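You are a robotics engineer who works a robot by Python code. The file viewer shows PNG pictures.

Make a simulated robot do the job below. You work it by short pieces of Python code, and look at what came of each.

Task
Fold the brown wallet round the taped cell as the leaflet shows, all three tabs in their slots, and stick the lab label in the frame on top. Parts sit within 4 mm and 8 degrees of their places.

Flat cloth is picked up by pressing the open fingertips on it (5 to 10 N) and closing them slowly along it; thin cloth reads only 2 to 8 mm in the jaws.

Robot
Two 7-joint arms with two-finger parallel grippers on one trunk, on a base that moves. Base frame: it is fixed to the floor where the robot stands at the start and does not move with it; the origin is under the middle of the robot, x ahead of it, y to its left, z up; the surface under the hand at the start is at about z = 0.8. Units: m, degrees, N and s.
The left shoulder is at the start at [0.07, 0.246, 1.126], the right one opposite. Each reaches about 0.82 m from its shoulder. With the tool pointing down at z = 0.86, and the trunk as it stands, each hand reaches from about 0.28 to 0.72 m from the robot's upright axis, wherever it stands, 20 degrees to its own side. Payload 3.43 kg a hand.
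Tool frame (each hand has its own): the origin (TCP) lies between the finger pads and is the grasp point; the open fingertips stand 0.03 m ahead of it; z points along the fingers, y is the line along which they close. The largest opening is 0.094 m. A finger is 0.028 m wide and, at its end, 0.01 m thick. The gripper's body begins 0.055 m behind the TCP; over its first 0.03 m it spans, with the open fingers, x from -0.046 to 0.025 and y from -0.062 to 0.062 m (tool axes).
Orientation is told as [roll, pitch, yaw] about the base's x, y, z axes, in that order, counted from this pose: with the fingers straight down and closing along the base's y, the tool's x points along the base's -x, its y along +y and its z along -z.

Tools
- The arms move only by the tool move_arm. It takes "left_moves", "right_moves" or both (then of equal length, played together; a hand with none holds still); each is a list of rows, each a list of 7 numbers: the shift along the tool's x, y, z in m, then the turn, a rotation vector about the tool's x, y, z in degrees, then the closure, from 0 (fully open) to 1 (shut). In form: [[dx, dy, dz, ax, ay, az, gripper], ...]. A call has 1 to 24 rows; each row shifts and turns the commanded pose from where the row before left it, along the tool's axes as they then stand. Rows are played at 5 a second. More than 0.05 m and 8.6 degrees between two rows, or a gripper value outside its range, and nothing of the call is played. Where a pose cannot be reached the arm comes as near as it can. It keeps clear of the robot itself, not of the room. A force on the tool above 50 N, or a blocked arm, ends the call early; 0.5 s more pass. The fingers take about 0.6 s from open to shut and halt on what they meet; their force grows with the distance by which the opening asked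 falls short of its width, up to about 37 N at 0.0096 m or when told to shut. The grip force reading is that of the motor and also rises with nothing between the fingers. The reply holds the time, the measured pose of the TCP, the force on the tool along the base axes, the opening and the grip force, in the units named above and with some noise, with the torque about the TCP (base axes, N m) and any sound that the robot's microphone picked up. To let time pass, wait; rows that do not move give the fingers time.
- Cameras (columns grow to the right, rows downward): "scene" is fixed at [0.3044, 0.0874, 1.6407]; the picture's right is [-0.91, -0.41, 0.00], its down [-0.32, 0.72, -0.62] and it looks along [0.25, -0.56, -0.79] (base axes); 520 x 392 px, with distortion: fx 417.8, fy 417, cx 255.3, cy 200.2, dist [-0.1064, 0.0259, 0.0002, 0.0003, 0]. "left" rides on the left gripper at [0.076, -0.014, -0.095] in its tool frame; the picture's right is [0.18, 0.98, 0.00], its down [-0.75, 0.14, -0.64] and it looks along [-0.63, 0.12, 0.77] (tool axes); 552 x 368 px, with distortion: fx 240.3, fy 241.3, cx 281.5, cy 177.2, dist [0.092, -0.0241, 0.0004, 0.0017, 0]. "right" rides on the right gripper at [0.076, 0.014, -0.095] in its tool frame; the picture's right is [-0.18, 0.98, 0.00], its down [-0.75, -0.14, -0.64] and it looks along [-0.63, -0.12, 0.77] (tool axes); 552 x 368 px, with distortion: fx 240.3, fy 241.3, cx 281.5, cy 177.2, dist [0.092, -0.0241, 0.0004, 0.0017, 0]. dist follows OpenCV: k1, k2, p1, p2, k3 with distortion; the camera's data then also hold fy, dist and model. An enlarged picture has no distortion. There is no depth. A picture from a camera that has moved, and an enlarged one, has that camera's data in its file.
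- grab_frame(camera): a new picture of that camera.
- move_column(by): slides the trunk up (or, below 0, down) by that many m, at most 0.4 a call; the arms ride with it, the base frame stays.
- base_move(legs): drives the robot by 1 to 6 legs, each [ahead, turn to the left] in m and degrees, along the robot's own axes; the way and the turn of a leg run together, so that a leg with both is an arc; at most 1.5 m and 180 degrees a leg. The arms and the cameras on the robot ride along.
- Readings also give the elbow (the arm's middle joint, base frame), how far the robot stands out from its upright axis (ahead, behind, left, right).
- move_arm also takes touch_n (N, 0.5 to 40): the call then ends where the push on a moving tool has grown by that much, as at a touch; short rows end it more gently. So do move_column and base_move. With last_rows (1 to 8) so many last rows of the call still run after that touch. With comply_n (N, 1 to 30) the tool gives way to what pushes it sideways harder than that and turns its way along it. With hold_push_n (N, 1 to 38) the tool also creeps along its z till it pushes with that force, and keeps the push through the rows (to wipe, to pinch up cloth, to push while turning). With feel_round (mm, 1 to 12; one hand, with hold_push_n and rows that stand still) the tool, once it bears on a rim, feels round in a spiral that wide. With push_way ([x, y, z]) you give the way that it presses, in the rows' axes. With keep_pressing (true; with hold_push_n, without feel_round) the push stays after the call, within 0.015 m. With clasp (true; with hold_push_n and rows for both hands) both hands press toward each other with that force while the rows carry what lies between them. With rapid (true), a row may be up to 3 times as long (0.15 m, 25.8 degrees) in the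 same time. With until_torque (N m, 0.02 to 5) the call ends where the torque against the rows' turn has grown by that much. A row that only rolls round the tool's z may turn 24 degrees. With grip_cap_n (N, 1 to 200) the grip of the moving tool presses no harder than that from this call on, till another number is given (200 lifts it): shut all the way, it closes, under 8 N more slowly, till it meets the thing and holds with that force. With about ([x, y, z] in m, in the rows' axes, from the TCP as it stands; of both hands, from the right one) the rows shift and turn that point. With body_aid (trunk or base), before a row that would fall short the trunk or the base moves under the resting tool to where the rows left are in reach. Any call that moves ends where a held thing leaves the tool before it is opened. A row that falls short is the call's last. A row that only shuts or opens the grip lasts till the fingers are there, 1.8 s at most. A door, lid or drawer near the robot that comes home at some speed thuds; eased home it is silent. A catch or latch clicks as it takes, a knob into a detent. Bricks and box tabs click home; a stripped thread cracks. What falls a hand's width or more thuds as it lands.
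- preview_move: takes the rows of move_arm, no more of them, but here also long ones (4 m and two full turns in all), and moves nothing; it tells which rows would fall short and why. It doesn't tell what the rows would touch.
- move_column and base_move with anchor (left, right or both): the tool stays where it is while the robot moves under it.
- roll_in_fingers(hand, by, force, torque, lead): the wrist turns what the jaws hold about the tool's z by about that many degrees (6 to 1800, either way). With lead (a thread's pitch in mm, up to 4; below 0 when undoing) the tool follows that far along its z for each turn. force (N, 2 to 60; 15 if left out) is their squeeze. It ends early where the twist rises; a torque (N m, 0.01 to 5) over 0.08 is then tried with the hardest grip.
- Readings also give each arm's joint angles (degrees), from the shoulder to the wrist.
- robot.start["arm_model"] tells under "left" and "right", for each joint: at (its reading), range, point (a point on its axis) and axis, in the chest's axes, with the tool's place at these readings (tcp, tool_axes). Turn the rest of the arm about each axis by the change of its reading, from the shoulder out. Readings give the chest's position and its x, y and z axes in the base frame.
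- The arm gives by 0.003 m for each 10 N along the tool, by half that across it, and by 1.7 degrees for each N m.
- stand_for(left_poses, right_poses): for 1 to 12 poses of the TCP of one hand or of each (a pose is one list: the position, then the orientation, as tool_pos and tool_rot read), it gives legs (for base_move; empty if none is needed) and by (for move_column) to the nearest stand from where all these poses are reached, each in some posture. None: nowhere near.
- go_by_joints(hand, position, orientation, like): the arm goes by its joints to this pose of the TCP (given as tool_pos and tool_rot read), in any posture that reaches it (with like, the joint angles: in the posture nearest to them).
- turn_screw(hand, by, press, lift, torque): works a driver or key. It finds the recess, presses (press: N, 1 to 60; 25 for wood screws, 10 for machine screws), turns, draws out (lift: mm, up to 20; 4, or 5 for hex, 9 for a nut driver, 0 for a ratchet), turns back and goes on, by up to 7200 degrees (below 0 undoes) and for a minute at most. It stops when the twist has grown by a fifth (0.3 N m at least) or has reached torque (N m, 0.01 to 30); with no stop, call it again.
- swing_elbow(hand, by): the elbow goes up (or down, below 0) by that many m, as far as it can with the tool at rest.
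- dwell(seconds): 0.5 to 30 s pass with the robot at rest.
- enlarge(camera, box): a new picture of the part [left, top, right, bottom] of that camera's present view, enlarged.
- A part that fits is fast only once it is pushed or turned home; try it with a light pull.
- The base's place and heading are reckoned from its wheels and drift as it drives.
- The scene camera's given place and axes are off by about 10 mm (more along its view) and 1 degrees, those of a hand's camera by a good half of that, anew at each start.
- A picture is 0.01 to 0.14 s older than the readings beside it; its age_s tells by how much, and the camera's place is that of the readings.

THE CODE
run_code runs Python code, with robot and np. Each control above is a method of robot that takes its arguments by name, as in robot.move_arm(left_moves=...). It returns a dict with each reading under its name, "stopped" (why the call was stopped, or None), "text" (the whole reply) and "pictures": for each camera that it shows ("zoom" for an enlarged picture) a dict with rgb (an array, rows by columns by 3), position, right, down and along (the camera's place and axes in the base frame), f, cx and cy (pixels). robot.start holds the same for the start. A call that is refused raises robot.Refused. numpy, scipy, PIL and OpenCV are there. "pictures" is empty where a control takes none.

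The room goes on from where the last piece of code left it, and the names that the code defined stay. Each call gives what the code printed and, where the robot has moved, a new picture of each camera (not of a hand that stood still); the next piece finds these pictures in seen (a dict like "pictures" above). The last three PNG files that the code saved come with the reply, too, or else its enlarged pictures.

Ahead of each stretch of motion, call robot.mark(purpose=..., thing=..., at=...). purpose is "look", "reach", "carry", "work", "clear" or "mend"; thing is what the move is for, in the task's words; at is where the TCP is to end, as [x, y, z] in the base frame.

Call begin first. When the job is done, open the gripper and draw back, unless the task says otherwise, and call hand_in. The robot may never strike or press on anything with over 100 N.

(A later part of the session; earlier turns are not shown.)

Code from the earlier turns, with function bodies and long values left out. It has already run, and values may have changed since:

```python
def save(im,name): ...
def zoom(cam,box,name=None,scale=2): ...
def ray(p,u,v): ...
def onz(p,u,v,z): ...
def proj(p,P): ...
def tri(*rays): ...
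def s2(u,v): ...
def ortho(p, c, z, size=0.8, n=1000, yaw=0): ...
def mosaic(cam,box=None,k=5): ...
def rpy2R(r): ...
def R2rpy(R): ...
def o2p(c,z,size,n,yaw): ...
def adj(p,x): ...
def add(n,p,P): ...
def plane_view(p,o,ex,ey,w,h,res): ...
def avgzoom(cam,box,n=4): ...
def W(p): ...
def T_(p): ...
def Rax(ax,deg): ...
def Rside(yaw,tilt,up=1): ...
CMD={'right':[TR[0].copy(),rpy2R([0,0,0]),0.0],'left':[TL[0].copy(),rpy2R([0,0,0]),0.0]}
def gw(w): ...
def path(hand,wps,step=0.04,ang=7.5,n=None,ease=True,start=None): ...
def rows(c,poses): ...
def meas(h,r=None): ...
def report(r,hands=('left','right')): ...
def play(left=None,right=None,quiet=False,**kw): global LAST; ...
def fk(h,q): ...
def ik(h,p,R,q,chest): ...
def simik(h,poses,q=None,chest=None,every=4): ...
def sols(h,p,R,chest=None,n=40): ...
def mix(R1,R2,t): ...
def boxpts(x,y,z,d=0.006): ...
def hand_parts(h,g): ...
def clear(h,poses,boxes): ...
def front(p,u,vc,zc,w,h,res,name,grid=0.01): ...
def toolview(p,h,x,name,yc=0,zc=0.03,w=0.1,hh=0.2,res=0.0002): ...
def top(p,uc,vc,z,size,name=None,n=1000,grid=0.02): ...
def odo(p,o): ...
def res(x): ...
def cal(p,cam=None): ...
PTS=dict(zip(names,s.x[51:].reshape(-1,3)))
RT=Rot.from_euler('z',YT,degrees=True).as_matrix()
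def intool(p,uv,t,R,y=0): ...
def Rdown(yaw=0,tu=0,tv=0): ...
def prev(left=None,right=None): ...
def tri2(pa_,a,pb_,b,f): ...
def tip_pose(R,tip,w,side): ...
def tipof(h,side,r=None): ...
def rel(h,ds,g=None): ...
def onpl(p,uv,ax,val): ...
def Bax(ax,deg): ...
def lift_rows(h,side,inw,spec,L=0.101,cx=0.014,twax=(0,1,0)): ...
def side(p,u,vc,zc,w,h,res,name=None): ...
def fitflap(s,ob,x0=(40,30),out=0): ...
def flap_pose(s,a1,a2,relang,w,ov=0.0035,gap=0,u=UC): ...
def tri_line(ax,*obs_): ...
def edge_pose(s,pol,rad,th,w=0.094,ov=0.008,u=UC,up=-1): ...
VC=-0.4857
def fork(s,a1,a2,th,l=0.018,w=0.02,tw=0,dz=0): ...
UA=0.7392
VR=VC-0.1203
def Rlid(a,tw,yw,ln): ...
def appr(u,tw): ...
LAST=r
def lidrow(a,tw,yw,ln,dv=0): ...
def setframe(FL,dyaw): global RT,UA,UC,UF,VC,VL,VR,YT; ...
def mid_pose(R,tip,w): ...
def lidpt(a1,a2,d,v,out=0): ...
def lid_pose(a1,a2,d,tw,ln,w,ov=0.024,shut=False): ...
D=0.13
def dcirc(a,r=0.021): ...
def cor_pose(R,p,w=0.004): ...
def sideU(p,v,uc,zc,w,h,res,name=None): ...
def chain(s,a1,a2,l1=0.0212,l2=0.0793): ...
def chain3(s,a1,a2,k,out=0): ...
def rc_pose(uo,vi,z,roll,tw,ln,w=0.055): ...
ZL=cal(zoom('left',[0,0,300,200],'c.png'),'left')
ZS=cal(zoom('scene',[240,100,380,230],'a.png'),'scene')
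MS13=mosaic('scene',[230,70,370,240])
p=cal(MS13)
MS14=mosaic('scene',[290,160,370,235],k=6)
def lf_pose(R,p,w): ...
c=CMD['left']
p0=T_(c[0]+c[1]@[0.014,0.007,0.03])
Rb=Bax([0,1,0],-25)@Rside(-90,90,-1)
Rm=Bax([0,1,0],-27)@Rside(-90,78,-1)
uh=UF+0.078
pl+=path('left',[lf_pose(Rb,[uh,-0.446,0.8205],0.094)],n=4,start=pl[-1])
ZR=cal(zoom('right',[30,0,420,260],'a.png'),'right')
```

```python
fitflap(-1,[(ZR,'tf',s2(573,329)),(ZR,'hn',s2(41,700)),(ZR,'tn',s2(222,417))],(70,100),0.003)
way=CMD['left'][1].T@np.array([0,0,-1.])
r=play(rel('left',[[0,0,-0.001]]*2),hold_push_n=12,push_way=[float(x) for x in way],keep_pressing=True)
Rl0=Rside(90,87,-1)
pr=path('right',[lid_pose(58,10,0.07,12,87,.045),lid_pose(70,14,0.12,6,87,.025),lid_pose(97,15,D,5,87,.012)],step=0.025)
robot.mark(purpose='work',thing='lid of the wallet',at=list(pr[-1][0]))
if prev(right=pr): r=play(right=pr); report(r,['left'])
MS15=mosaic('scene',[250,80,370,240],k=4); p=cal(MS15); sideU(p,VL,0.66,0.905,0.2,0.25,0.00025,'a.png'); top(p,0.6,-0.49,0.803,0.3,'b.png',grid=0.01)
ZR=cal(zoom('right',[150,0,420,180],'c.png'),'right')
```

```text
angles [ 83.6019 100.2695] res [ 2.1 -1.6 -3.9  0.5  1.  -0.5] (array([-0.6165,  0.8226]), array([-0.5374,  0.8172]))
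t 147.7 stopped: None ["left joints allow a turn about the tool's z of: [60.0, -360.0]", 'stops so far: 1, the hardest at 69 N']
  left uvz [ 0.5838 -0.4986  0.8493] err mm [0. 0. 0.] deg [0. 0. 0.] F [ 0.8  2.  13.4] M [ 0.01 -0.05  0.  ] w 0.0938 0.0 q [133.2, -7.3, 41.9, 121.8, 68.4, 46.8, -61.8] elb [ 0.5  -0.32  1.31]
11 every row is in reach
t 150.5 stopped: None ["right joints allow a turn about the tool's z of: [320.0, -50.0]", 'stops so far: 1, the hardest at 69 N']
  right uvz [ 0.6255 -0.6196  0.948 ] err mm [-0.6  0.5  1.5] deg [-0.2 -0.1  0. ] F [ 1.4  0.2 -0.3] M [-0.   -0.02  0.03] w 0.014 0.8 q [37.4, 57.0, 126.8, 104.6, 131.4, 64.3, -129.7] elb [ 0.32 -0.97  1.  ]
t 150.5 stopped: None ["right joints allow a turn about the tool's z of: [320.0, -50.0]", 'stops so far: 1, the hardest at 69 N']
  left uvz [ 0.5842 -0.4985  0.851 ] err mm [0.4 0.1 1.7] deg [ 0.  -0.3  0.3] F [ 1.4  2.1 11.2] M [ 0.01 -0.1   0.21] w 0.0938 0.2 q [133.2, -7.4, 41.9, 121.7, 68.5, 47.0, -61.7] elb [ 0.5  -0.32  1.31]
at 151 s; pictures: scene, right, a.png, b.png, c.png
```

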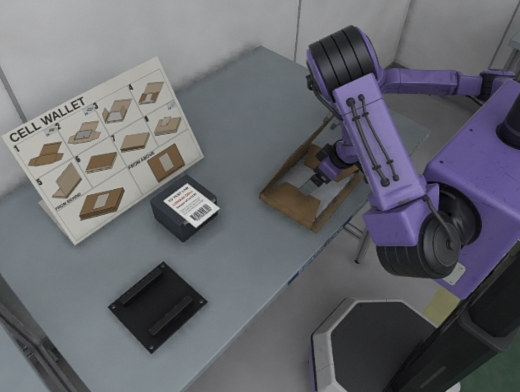

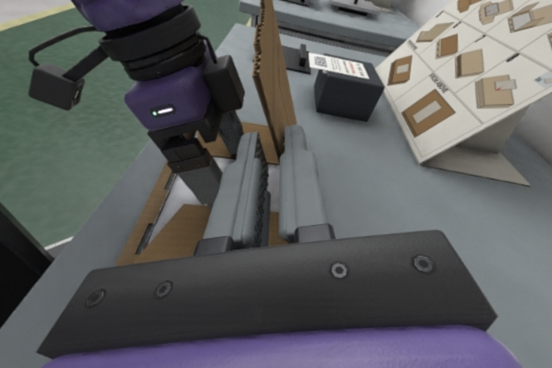

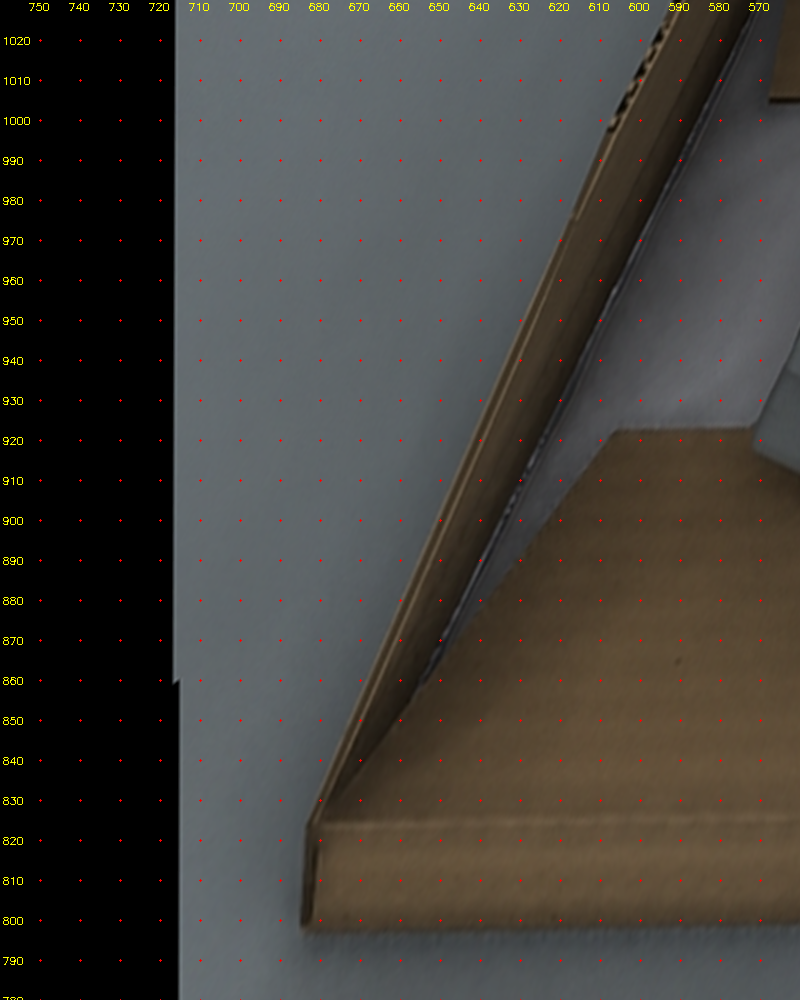

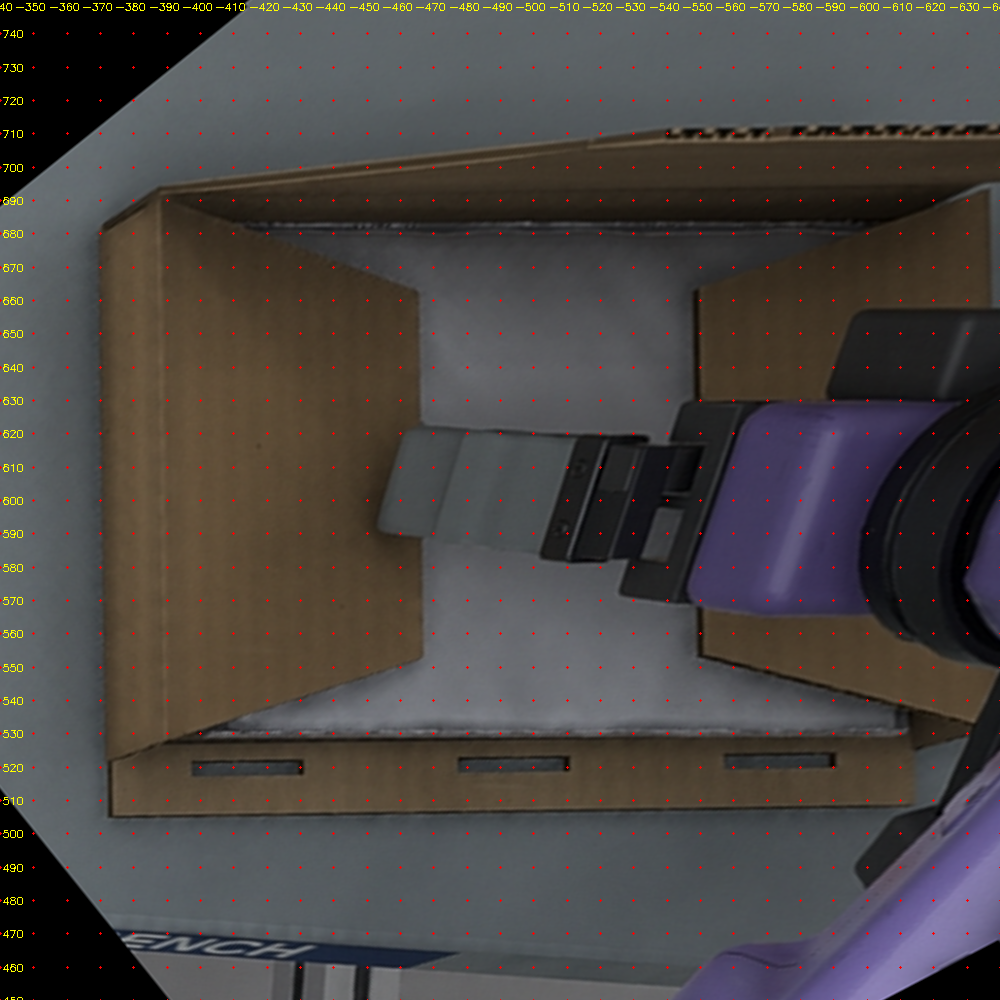

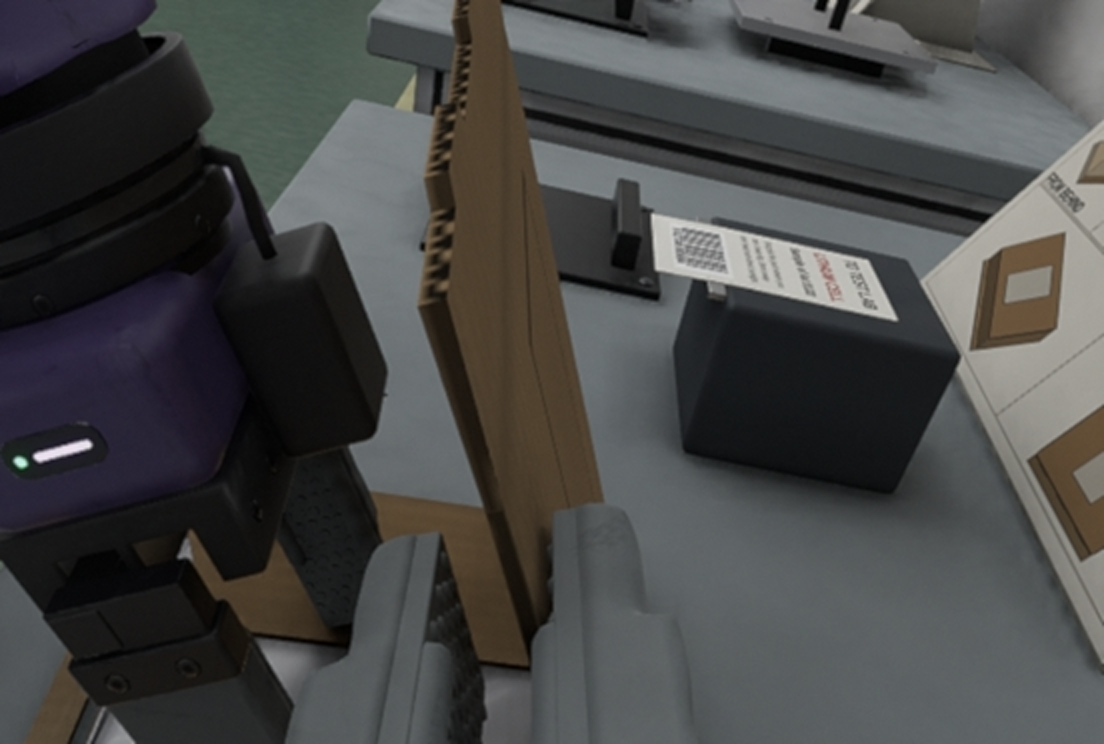

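```python
setframe([0.5057,-0.3738,0.803],0.72)
Rl0=Rside(90,87,-1)
CMD['left'][0],CMD['left'][1]=meas('left')
r=play(rel('left',[[0,0,0.004],[0,0,0.008]]))
CMD['left'][0],CMD['left'][1]=meas('left'); c=CMD['left']; p0=T_(c[0]+c[1]@[0.014,0.052,0.03]); print(p0)
Rb=Bax([0,1,0],-40)@Rside(-90,90,-1)
pl=path('left',[lf_pose(Rb,[UF+0.054,p0[1],0.826],0.094)],n=5)
pr=[CMD['right']]*2+path('right',[lid_pose(92,38,D,8,87,.014)],n=5)
if prev(pl,pr): r=play(pl,pr)
MS15=mosaic('scene',[250,100,370,240],k=4); p=cal(MS15); sideU(p,VL,0.62,0.905,0.2,0.25,0.00025,'a.png')
```

```text
frame -13.974377794647612 0.5009628863454727 0.5962628863454726 0.6769628863454726 -0.380125132692398 -0.500425132692398 -0.620725132692398
t 151.4 stopped: None ["left joints allow a turn about the tool's z of: [70.0, -360.0]", 'stops so far: 1, the hardest at 69 N']
  left uvz [ 0.5771 -0.5059  0.8544] err mm [-0.7 -0.1 -4.6] deg [ 0.1 -0.   0. ] F [-0.8  0.6  0.2] M [ 0.    0.02 -0.01] w 0.0939 0.0 q [133.8, -7.0, 42.3, 122.2, 69.1, 47.3, -62.0] elb [ 0.49 -0.32  1.31]
[ 0.5777 -0.4539  0.8213]
7 every row is in reach
t 153.3 stopped: None ["left joints allow a turn about the tool's z of: [0.0, -350.0]", "right joints allow a turn about the tool's z of: [340.0, -30.0]", 'stops so far: 1, the hardest at 69 N']
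  left uvz [ 0.5454 -0.5059  0.8579] err mm [-1.   0.  -0.1] deg [-0.2  0.2 -0.5] F [0.4 1.2 1.1] M [-0.   -0.02 -0.01] w 0.0939 0.2 q [134.9, -15.1, 46.9, 129.2, 48.9, 64.9, -43.5] elb [ 0.47 -0.36  1.3 ]
  right uvz [ 0.5864 -0.627   0.9243] err mm [-1.4 -0.3  0.3] deg [-0.2  0.3  0.1] F [ 0.3 -1.4 -0.2] M [ 0.03 -0.02 -0.02] w 0.014 0.0 q [28.8, 61.3, 130.1, 111.4, 131.4, 58.4, -147.6] elb [ 0.28 -0.98  1.  ]
at 153 s; pictures: scene, right, left, a.png
```

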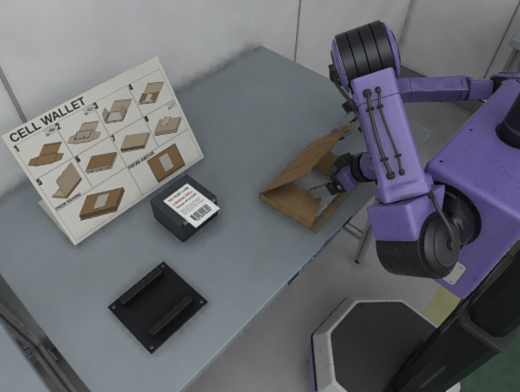

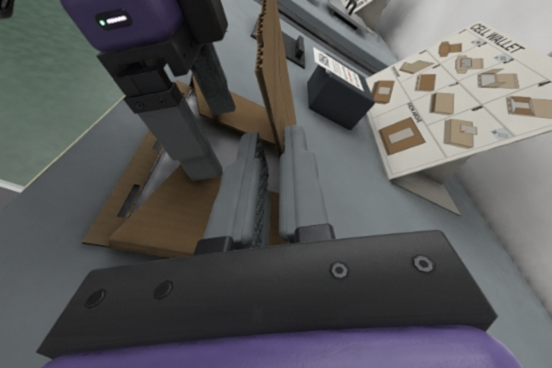

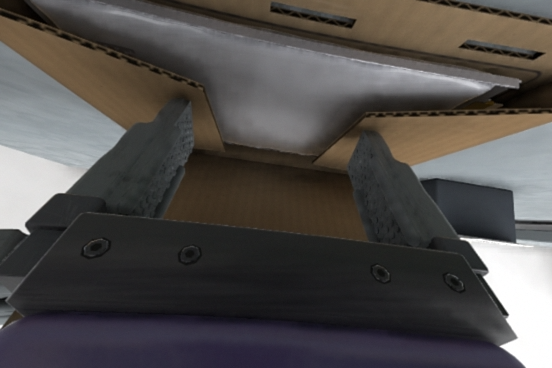

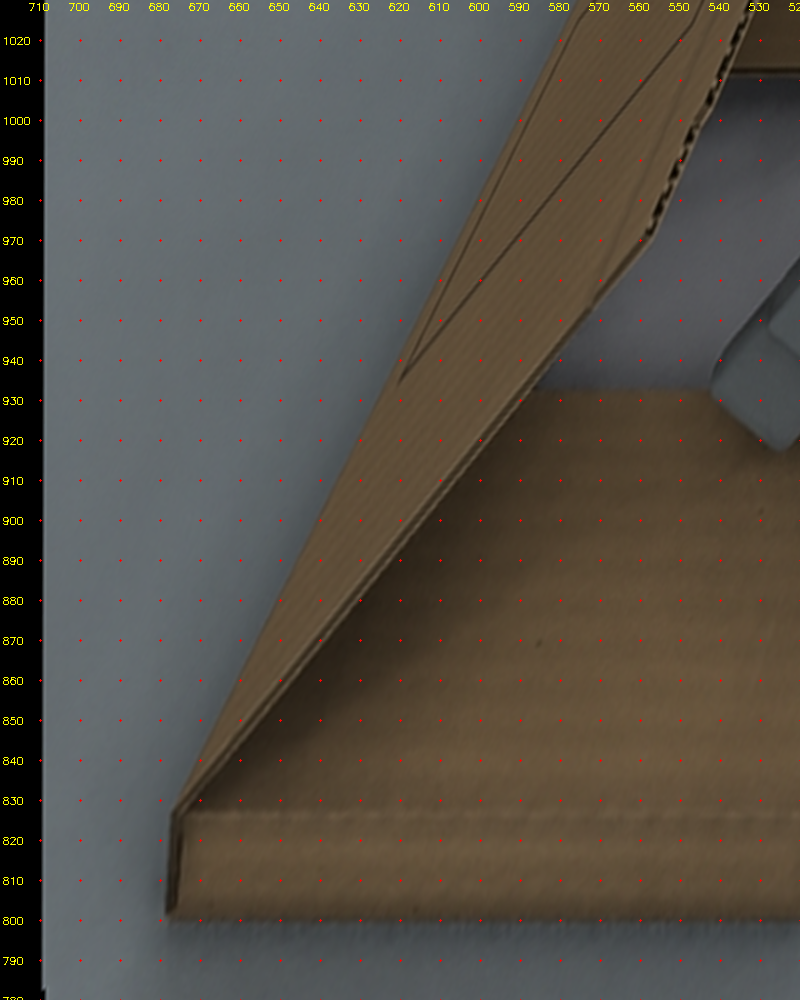

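```python
Rs=Bax([0,1,0],-12)@Rside(-90,90,-1)
pl=path('left',[lf_pose(Rb,[UF+0.035,p0[1]+0.005,0.842],0.094),mid_pose(mix(Rb,Rs,.55),[0.495,-0.465,0.855],0.094),mid_pose(Rs,[0.455,-0.425,0.86],0.094)],step=0.025)
def ro_pose(T,d,roll,tau,w,v,side=1):
    R=Rlid(roll,tau,0,87); return [W(lidpt(92,T-92,d,v,0.0015))-R@[-0.014,side*w/2,0.03],R,gw(w)]
pr=path('right',[ro_pose(140,.115,118,15,.07,VR+.03),ro_pose(160,.118,100,27,.094,VR+.04),ro_pose(177,.118,86,35,.094,VR+.055)],step=0.02)
pr=[CMD['right']]*4+pr
def lidclear(h,poses,Ts):
    m=[]
    for p,T in zip(poses,Ts):
        Q=(np.concatenate(list(hand_parts(h,p[2]).values()))@p[1].T+p[0])@RT-[UA,0,0.827]; a=np.radians(T)
        d=Q[:,0]*np.cos(a)+Q[:,2]*np.sin(a); n=Q[:,0]*np.sin(a)-Q[:,2]*np.cos(a)
        m.append(np.sqrt(np.maximum(d-0.19,0)**2+n**2+np.maximum(np.abs(Q[:,1]-VC)-0.1203,0)**2).min())
    print(np.round(m,3))
def Tof(p):
    q=T_(p[0]+p[1]@[-0.014,(1-p[2])*.047,0.03]); return np.degrees(np.arctan2(q[2]-0.827,q[0]-UA))
lidclear('left',pl+[pl[-1]]*20,[Tof(p) for p in pr])
robot.mark(purpose='work',thing='lid of the wallet',at=list(pr[-1][0]))
ok=prev(pl,pr)
```

```text
[0.036 0.045 0.054 0.062 0.066 0.064 0.059 0.057 0.05  0.037 0.025 0.023 0.03 ]
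13 left hand would fall short: row 5, 6, 7 (row 5: joint 4 at its end (1 is at the shoulder); short by 0.004 m and 1.0 degrees; the last pose is in reach with the trunk moved by 0.1 m; with body_aid the robot looks for a place from which the rows are in reach)
at 153 s; pictures: scene
```

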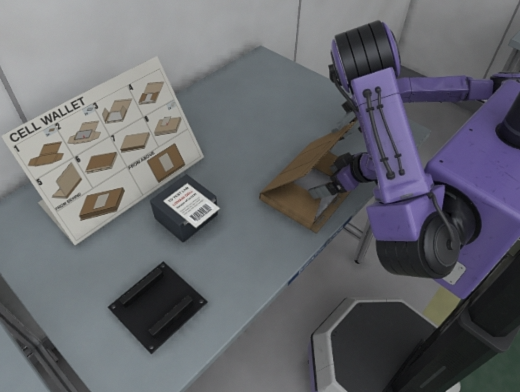

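```python
cp=np.array(LAST['chest position']); cR=np.array(LAST['chest axes']).T; print(T_(cp),[T_(PTS[k]) for k in ('l_bl','l_br','l_tl')])
for back in (0.13,):
    ch=(cp-back*cR[:,0],cR)
    print('back',back); q=simik('left',pl,chest=ch,every=99); simik('right',pr+path('right',[ro_pose(180,.08,78,35,.094,VR+.07,-1)],start=pr[-1]),chest=ch,every=8)
    for up in (1,-1):
        print(' up',up,'pick'); sols('left',W([0.69,-0.213,0.88]),Rside(-5,8,up),ch,n=20); print('  place'); sols('left',W([0.525,-0.5,0.855]),Rside(0,12,up),ch,n=20)
```

```text
[ 0.1807 -0.477   1.127 ] [array([ 0.7038, -0.1754,  0.8759]), array([ 0.6974, -0.2518,  0.8758]), array([ 0.818 , -0.185 ,  0.8764])]
back 0.13
6 [122.  27.  52. 128.  69.  68. -97.] 0.0 elb [ 0.4  -0.14  1.26] wr [ 0.41 -0.43  1.08]
7 [  49.   53.  114.   97.  123.   59. -122.] 0.0 elb [ 0.22 -0.95  1.01] wr [ 0.51 -0.79  0.96]
15 [ 69.  31.  96.  67. 111.  76. -95.] 0.0 elb [ 0.32 -0.87  1.03] wr [ 0.62 -0.73  0.96]
17 [  71.   16.   96.   40.  109.   89. -106.] 0.0 elb [ 0.36 -0.8   1.04] wr [ 0.67 -0.72  0.95]
 up 1 pick
   [ 72.  68.  73. 108. 161. -58.  47.] elb [ 0.3  -0.06  1.08]
   [  89.   64.   53.  108.  -49.   62. -158.] elb [ 0.32 -0.07  1.11]
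   [ 110.   50.   24.  108.  -48.   72. -145.] elb [ 0.35 -0.12  1.17]
   [114.  -9. -17. 108. -26.  89. -97.] elb [ 0.34 -0.39  1.22]
   [ 117.    3.   -9.  108. -161.  -88.  124.] elb [ 0.35 -0.33  1.23]
  place
   [ 14.  16. 116. 110. 153. -92.  12.] elb [ 0.19 -0.23  0.85]
   [  83.   10.   55.  110. -129. -133.   85.] elb [ 0.37 -0.33  1.07]
   [  97.   -3.   43.  110.  -25.  127. -172.] elb [ 0.35 -0.39  1.14]
   [ 113.  -23.   32.  110.    6.  110. -143.] elb [ 0.28 -0.46  1.21]
 up -1 pick
   [  36.   67.  115.  108.  158.  -50. -149.] elb [ 0.27 -0.05  1.02]
   [ 49.  68. 100. 108. -49.  53.   9.] elb [ 0.28 -0.05  1.04]
   [ 84.  66.  59. 108. -50.  61.  20.] elb [ 0.31 -0.07  1.1 ]
   [110.  50.  25. 108. -48.  72.  35.] elb [ 0.35 -0.12  1.17]
   [115.  -6. -15. 108. -28.  89.  80.] elb [ 0.34 -0.37  1.22]
   [ 116.   -0.  -12.  108. -158.  -88.  -53.] elb [ 0.35 -0.35  1.23]
  place
   [ -8.  -0. 135. 110. 128. -66. 171.] elb [ 0.07 -0.27  0.84]
   [  22.   19.  110.  110.  161. -100. -160.] elb [ 0.22 -0.23  0.87]
   [ 30.  21. 103. 110. -78. 106. -40.] elb [ 0.25 -0.23  0.89]
   [ 66.  18.  70. 110. -62. 130. -27.] elb [ 0.35 -0.28  1.  ]
   [  73.   16.   63.  110. -140. -132. -105.] elb [ 0.36 -0.3   1.03]
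   [ 97.  -3.  43. 110. -24. 127.   9.] elb [ 0.35 -0.39  1.14]
   [ 101.   -6.   40.  110. -112. -124.  -79.] elb [ 0.34 -0.4   1.16]
at 153 s; pictures: none, as the robot has not moved
```

```python
MLa=mosaic('left',[230,0,552,110],k=3); top(cal(MLa),0.53,-0.46,0.803,0.16,'a.png',grid=0.01)
robot.mark(purpose='reach',thing='front strip of the wallet',at=list(CMD['left'][0]))
r=robot.base_move(legs=[[-0.11,0]],anchor='both'); LAST=r; report(r); print(r['robot x, y, heading'])
for h in CMD: CMD[h][0],CMD[h][1]=meas(h)
MLb=mosaic('left',[230,0,552,110],k=3); top(cal(MLb),0.53,-0.46,0.803,0.16,'b.png',grid=0.01)
MS16=mosaic('scene',[290,160,370,240],k=6); top(cal(MS16),0.53,-0.46,0.803,0.18,'c.png',grid=0.01)
```

```text
t 156.2 stopped: None ['stops so far: 1, the hardest at 69 N']
  left uvz [ 0.5486 -0.506   0.8589] err mm [ 2.2 -0.1  0.9] deg [-0.2  0.2 -0.5] F [0.3 0.4 0.6] M [ 0.04 -0.01 -0.05] w 0.0939 0.0 q [129.9, -10.7, 37.5, 113.3, 52.9, 53.5, -56.3] elb [ 0.39 -0.33  1.29]
  right uvz [ 0.5894 -0.6276  0.9248] err mm [ 1.7 -1.   0.8] deg [-0.1  0.2  0.1] F [ 0.1 -1.   1.1] M [ 0.01 -0.02  0.  ] w 0.0139 0.1 q [44.2, 45.0, 125.7, 84.4, 124.1, 72.5, -149.8] elb [ 0.26 -0.92  0.98]
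[-0.0424, -0.4694, -21.2]
at 156 s; pictures: scene, a.png, b.png, c.png
```

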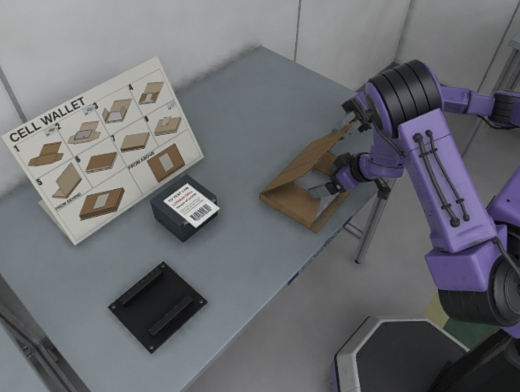

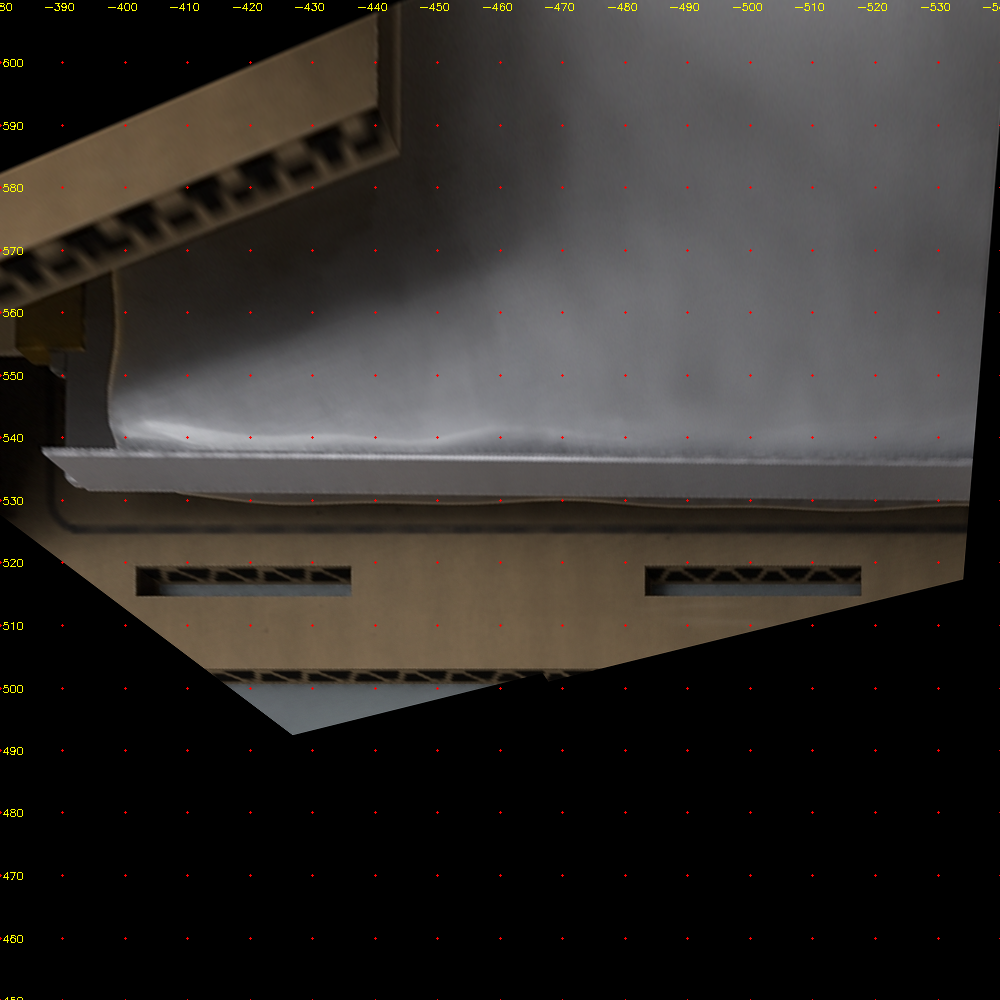

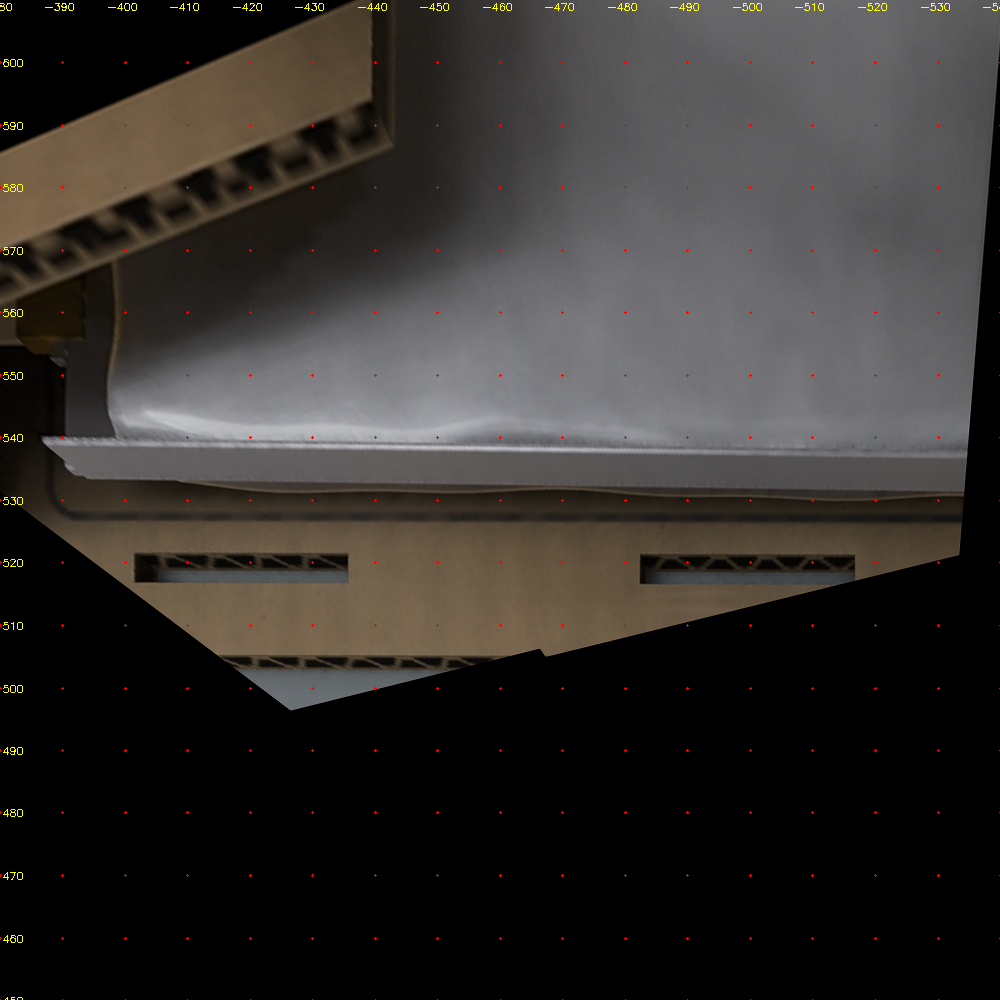

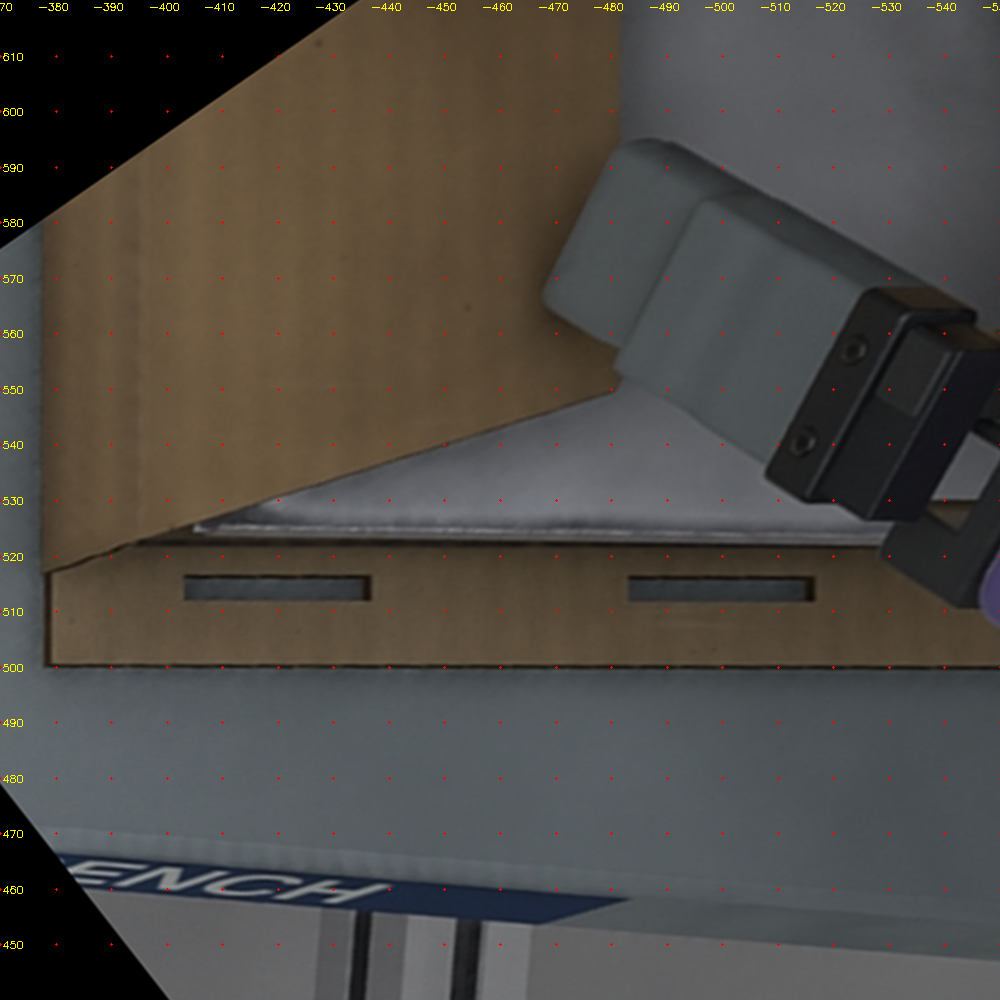

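```python
import inspect
ps=robot.grab_frame(camera='scene')['pictures']['scene']
pl=robot.grab_frame(camera='left')['pictures']['left']
pr=robot.grab_frame(camera='right')['pictures']['right']
import cv2
from PIL import Image
for n,p in [('s',ps),('l',pl),('r',pr)]:
    Image.fromarray(cv2.resize(p['rgb'],None,fx=2,fy=2,interpolation=cv2.INTER_CUBIC)).save(n+'.png')
```

```text
at 156 s; pictures: s.png, l.png, r.png
```

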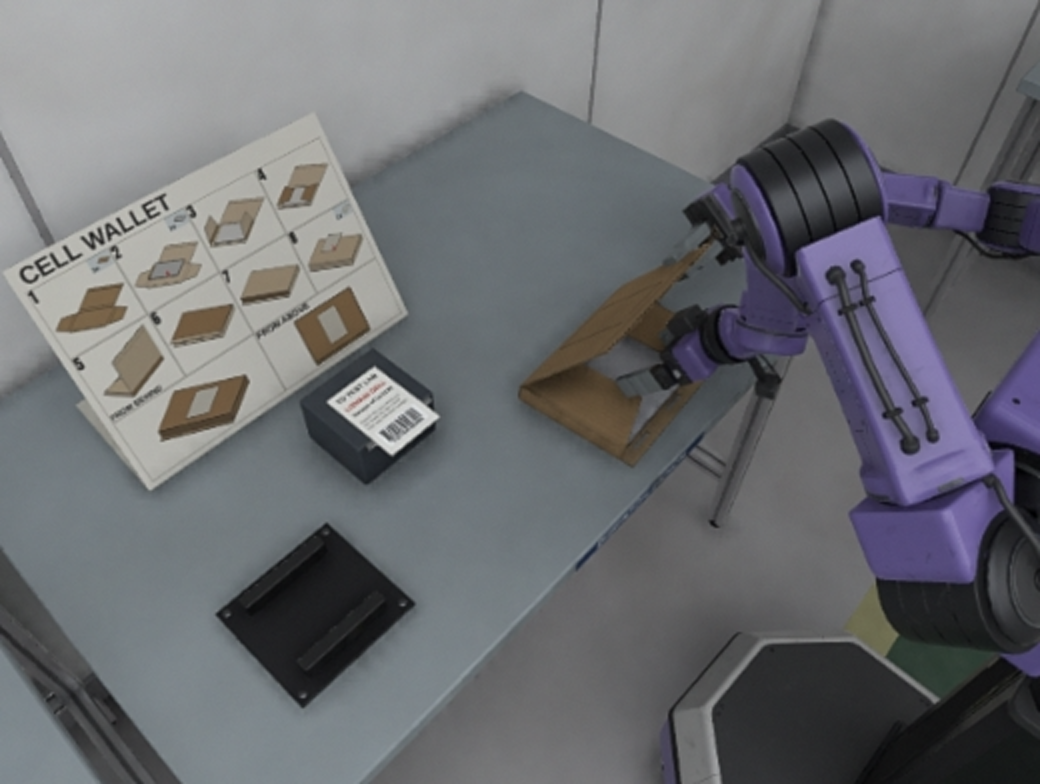

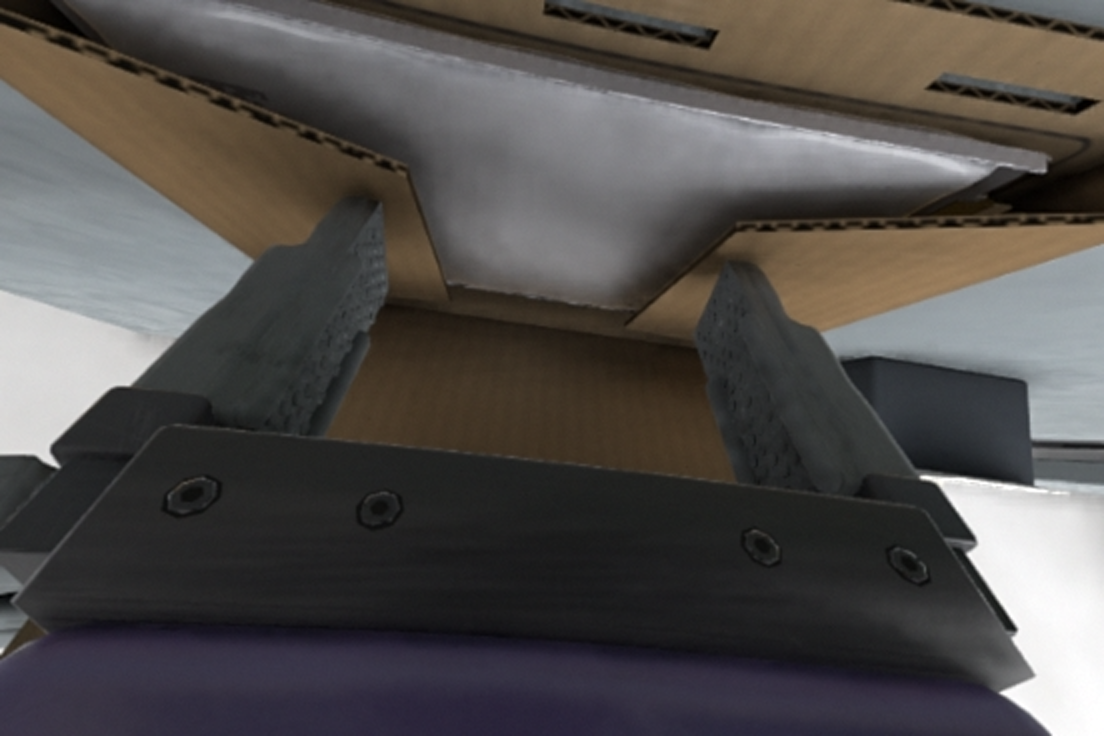

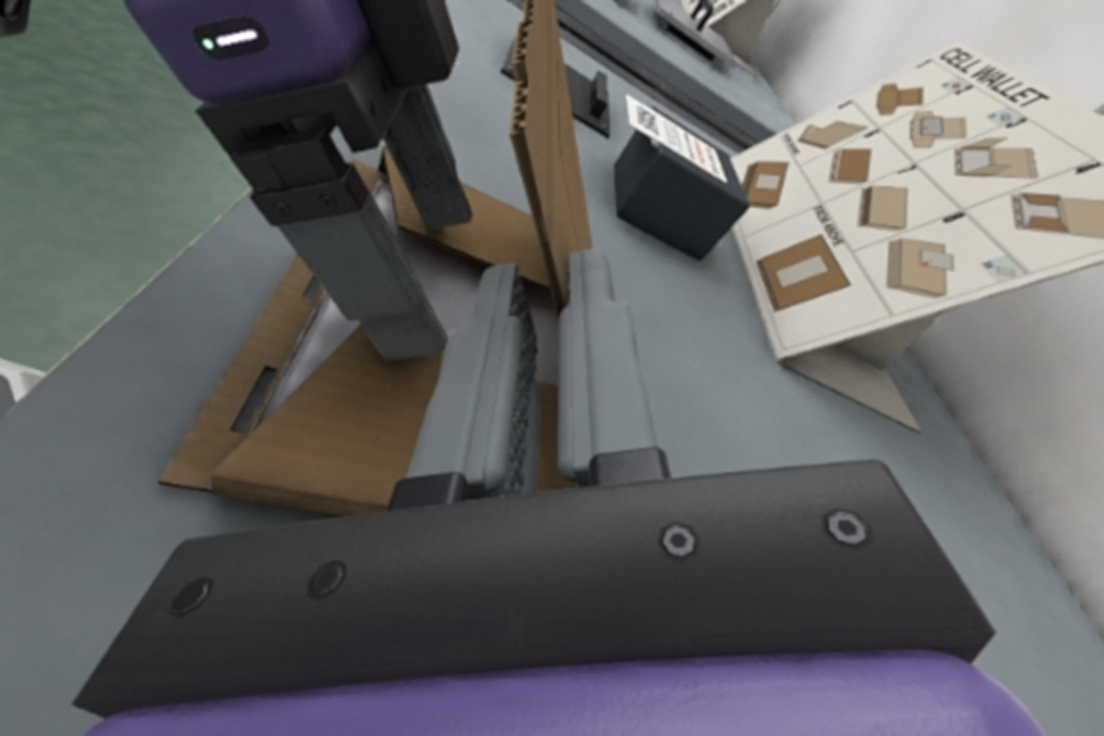

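```python
z1=zoom('scene',[60,100,200,230],'a.png')
z2=zoom('scene',[250,100,390,240],'b.png')
z3=zoom('right',[200,0,340,140],'c.png')
print(UF,UA,VL,VC,VR)
```

```text
0.5009628863454727 0.6769628863454726 -0.380125132692398 -0.500425132692398 -0.620725132692398
at 156 s; pictures: a.png, b.png, c.png
```

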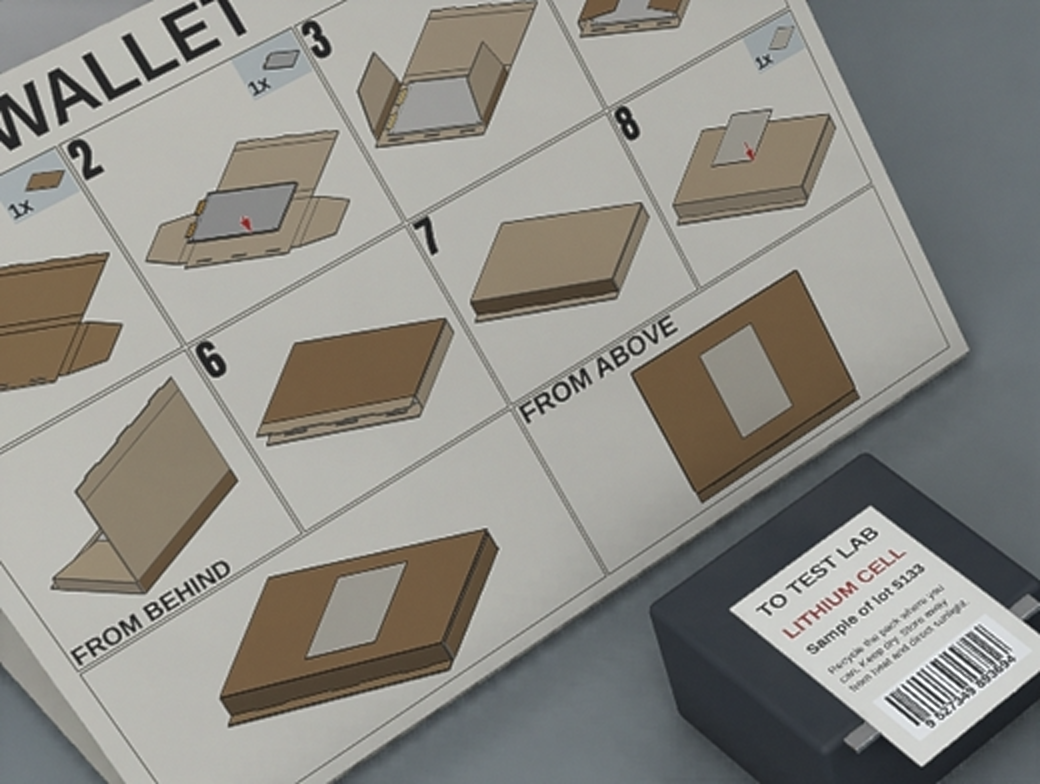

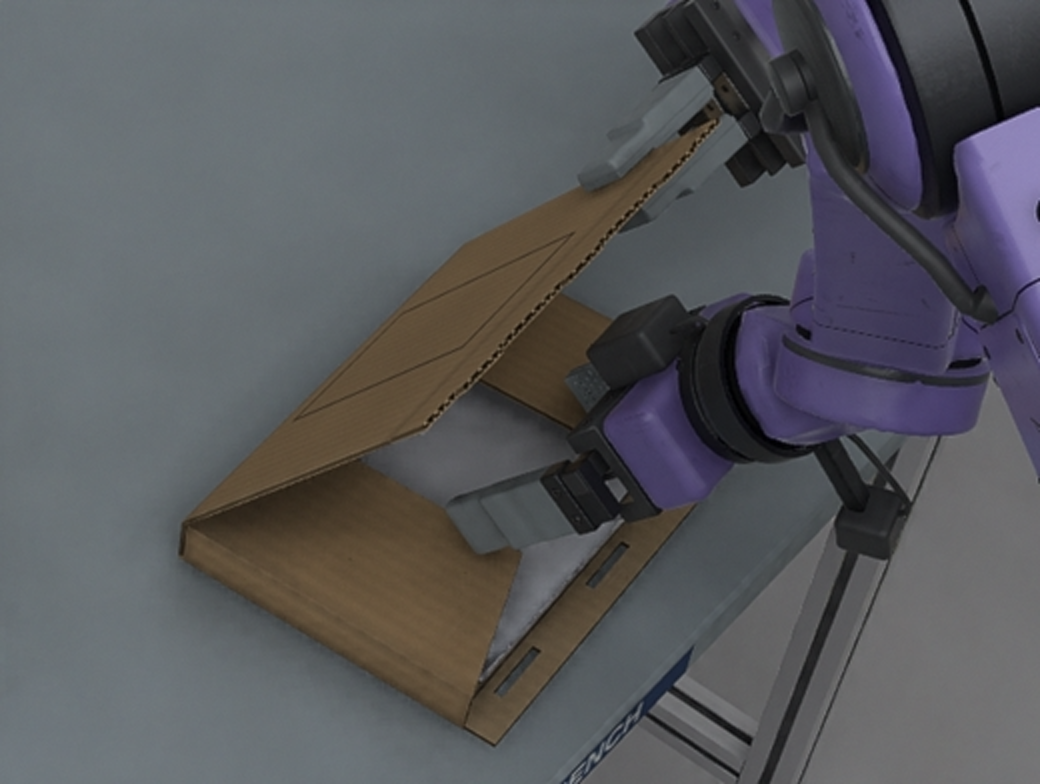

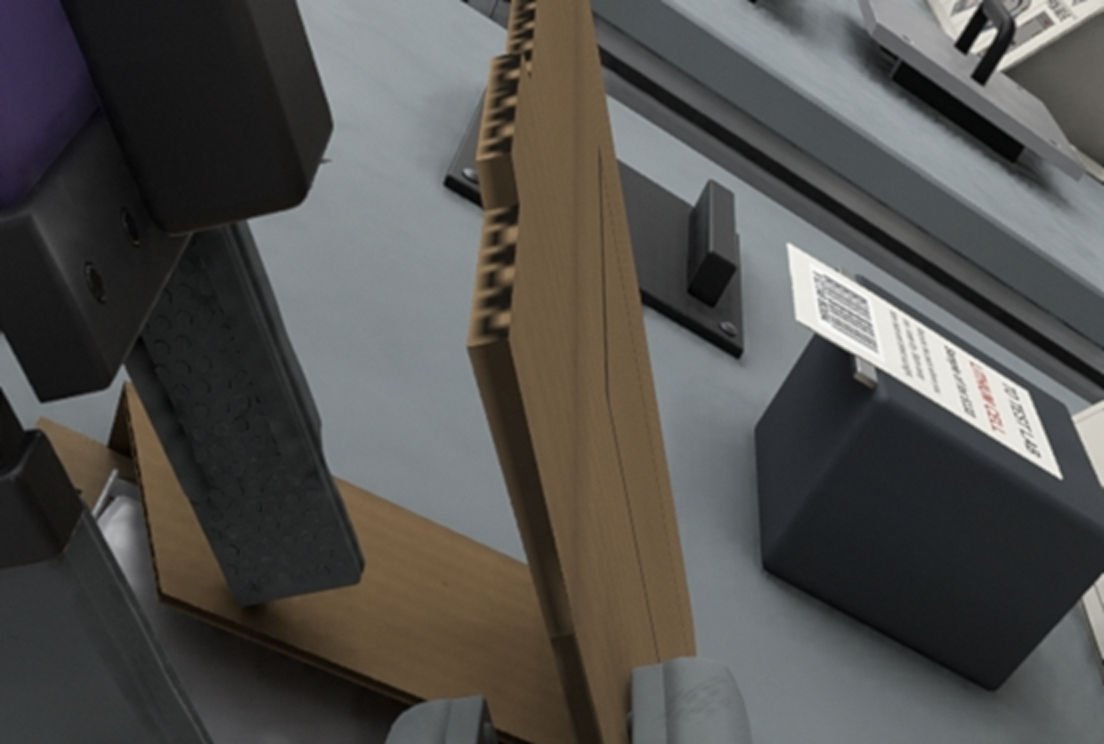

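```python
setframe([0.5035,-0.3793,0.803],0); Rl0=Rside(90,87,-1)
def Rs_(tw): return Bax([0,1,0],tw)@Rside(-90,90,-1)
Rb=Rs_(-40); Rs=Rs_(-12)
p0=T_(CMD['left'][0]+CMD['left'][1]@np.array([0.014,0.052,0.03])); print(p0)
def hh(L,R):
    from scipy.spatial import cKDTree
    n=max(len(L),len(R)); out=[]
    for i in range(n):
        a=L[min(i,len(L)-1)]; b=R[min(i,len(R)-1)]
        A=np.concatenate(list(hand_parts('left',a[2]).values()))@a[1].T+a[0]; B=np.concatenate(list(hand_parts('right',b[2]).values()))@b[1].T+b[0]
        out.append(cKDTree(A).query(B)[0].min())
    print('hands',np.round(out,3))
Lp=path('left',[lf_pose(Rb,[UF+0.033,p0[1]+0.003,0.842],0.094),mid_pose(mix(Rb,Rs,.55),[0.497,-0.485,0.855],0.094),mid_pose(Rs,[0.458,-0.465,0.86],0.094)],step=0.025)
Rp=[CMD['right']]*4+path('right',[ro_pose(140,.115,118,15,.07,VR+.03),ro_pose(160,.118,100,27,.094,VR+.035),ro_pose(177,.118,86,35,.094,VR+.04)],step=0.02)
Ts=[Tof(p) for p in Rp]; print(np.round(Ts))
lidclear('left',Lp+[Lp[-1]]*(len(Rp)-len(Lp)),Ts)
hh(Lp,Rp)
prev(Lp,Rp)
simik('left',Lp); simik('right',Rp)
# near finger of right relative to lid
for p,T in zip(Rp,Ts):
    Q=(hand_parts('right',p[2])['f-']@p[1].T+p[0])@RT; a=np.radians(T); q=Q-[UA,0,.827]
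    m=Q[:,1]>VR-0.002
    d=q[m,0]*np.cos(a)+q[m,2]*np.sin(a); n=q[m,0]*np.sin(a)-q[m,2]*np.cos(a)
    print(round(T),'d',d.min().round(3),d.max().round(3),'n',n.min().round(3),n.max().round(3),'zmin',Q[:,2].min().round(3))
```

```text
frame -13.974377794647612 0.5035000000000001 0.5988 0.6795 -0.37930000000000014 -0.49960000000000016 -0.6199000000000001
[ 0.5575 -0.4541  0.8268]
[130. 130. 130. 130. 131. 134. 139. 146. 152. 159. 166. 173. 176.]
[0.036 0.045 0.053 0.061 0.065 0.063 0.058 0.056 0.049 0.036 0.024 0.023 0.03 ]
hands [0.053 0.058 0.072 0.089 0.093 0.084 0.07  0.057 0.05  0.046 0.044 0.042 0.041]
13 every row is in reach
3 [122.  11.  52. 122.  56.  69. -79.] 0.0 elb [ 0.43 -0.23  1.26] wr [ 0.4  -0.49  1.05]
6 [119.  21.  57. 125.  69.  72. -93.] 0.0 elb [ 0.43 -0.18  1.25] wr [ 0.41 -0.47  1.08]
3 [  46.   46.  124.   84.  126.   72. -151.] 0.0 elb [ 0.26 -0.93  0.98] wr [ 0.57 -0.82  0.95]
7 [  48.   56.  114.  101.  124.   56. -121.] 0.0 elb [ 0.23 -0.96  1.01] wr [ 0.52 -0.79  0.96]
11 [ 64.  55.  97. 103. 111.  60. -87.] 0.0 elb [ 0.26 -0.96  1.05] wr [ 0.52 -0.76  0.98]
12 [ 65.  53.  96. 102. 110.  61. -85.] 0.0 elb [ 0.27 -0.95  1.05] wr [ 0.53 -0.75  0.98]
130 d 0.115 0.146 n -0.024 -0.014 zmin 0.9
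130 d 0.115 0.146 n -0.024 -0.014 zmin 0.9
130 d 0.115 0.146 n -0.024 -0.014 zmin 0.9
130 d 0.115 0.146 n -0.024 -0.014 zmin 0.9
131 d 0.117 0.15 n -0.039 -0.024 zmin 0.892
134 d 0.126 0.163 n -0.063 -0.042 zmin 0.878
139 d 0.142 0.182 n -0.076 -0.051 zmin 0.866
146 d 0.163 0.205 n -0.075 -0.044 zmin 0.86
152 d 0.186 0.226 n -0.068 -0.028 zmin 0.856
159 d 0.201 0.238 n -0.051 -0.003 zmin 0.854
166 d 0.208 0.238 n -0.029 0.028 zmin 0.85
173 d 0.212 0.231 n -0.007 0.053 zmin 0.847
176 d 0.211 0.228 n 0.003 0.066 zmin 0.844
at 156 s; pictures: scene
```

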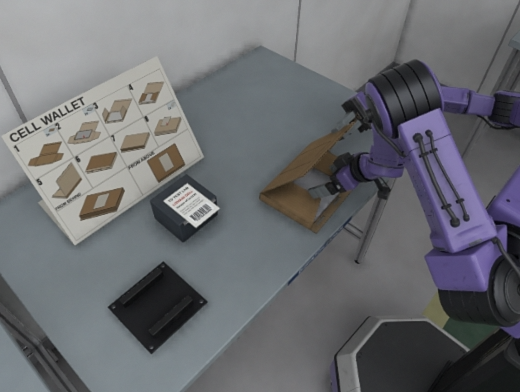

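```python
robot.mark(purpose='work',thing='lid of the brown wallet',at=list(map(float,Rp[-1][0])))
r=play(Lp,Rp)
z2=zoom('scene',[250,100,390,240],'b.png')
```

```text
t 159.4 stopped: None ["left joints allow a turn about the tool's z of: [80.0, -340.0]", "right joints allow a turn about the tool's z of: [260.0, -90.0]", 'stops so far: 1, the hardest at 69 N']
  left uvz [ 0.4529 -0.4655  0.888 ] err mm [ 1.2 -0.5 -1.3] deg [ 0.  -0.1  0.2] F [-0.1 -0.1 -0.4] M [ 0.03 -0.    0.01] w 0.0939 0.1 q [133.8, 10.0, 46.1, 125.5, 86.5, 52.2, -88.7] elb [ 0.4  -0.23  1.31]
  right uvz [ 0.5167 -0.5959  0.8689] err mm [-0.1  0.2  0.7] deg [ 0.   0.1 -0. ] F [-0.6  0.2  1.2] M [ 0.03 -0.02  0.01] w 0.0938 0.1 q [57.5, 52.6, 105.4, 102.1, 103.0, 65.3, -82.9] elb [ 0.26 -0.95  1.02]
at 159 s; pictures: scene, right, left, b.png
```

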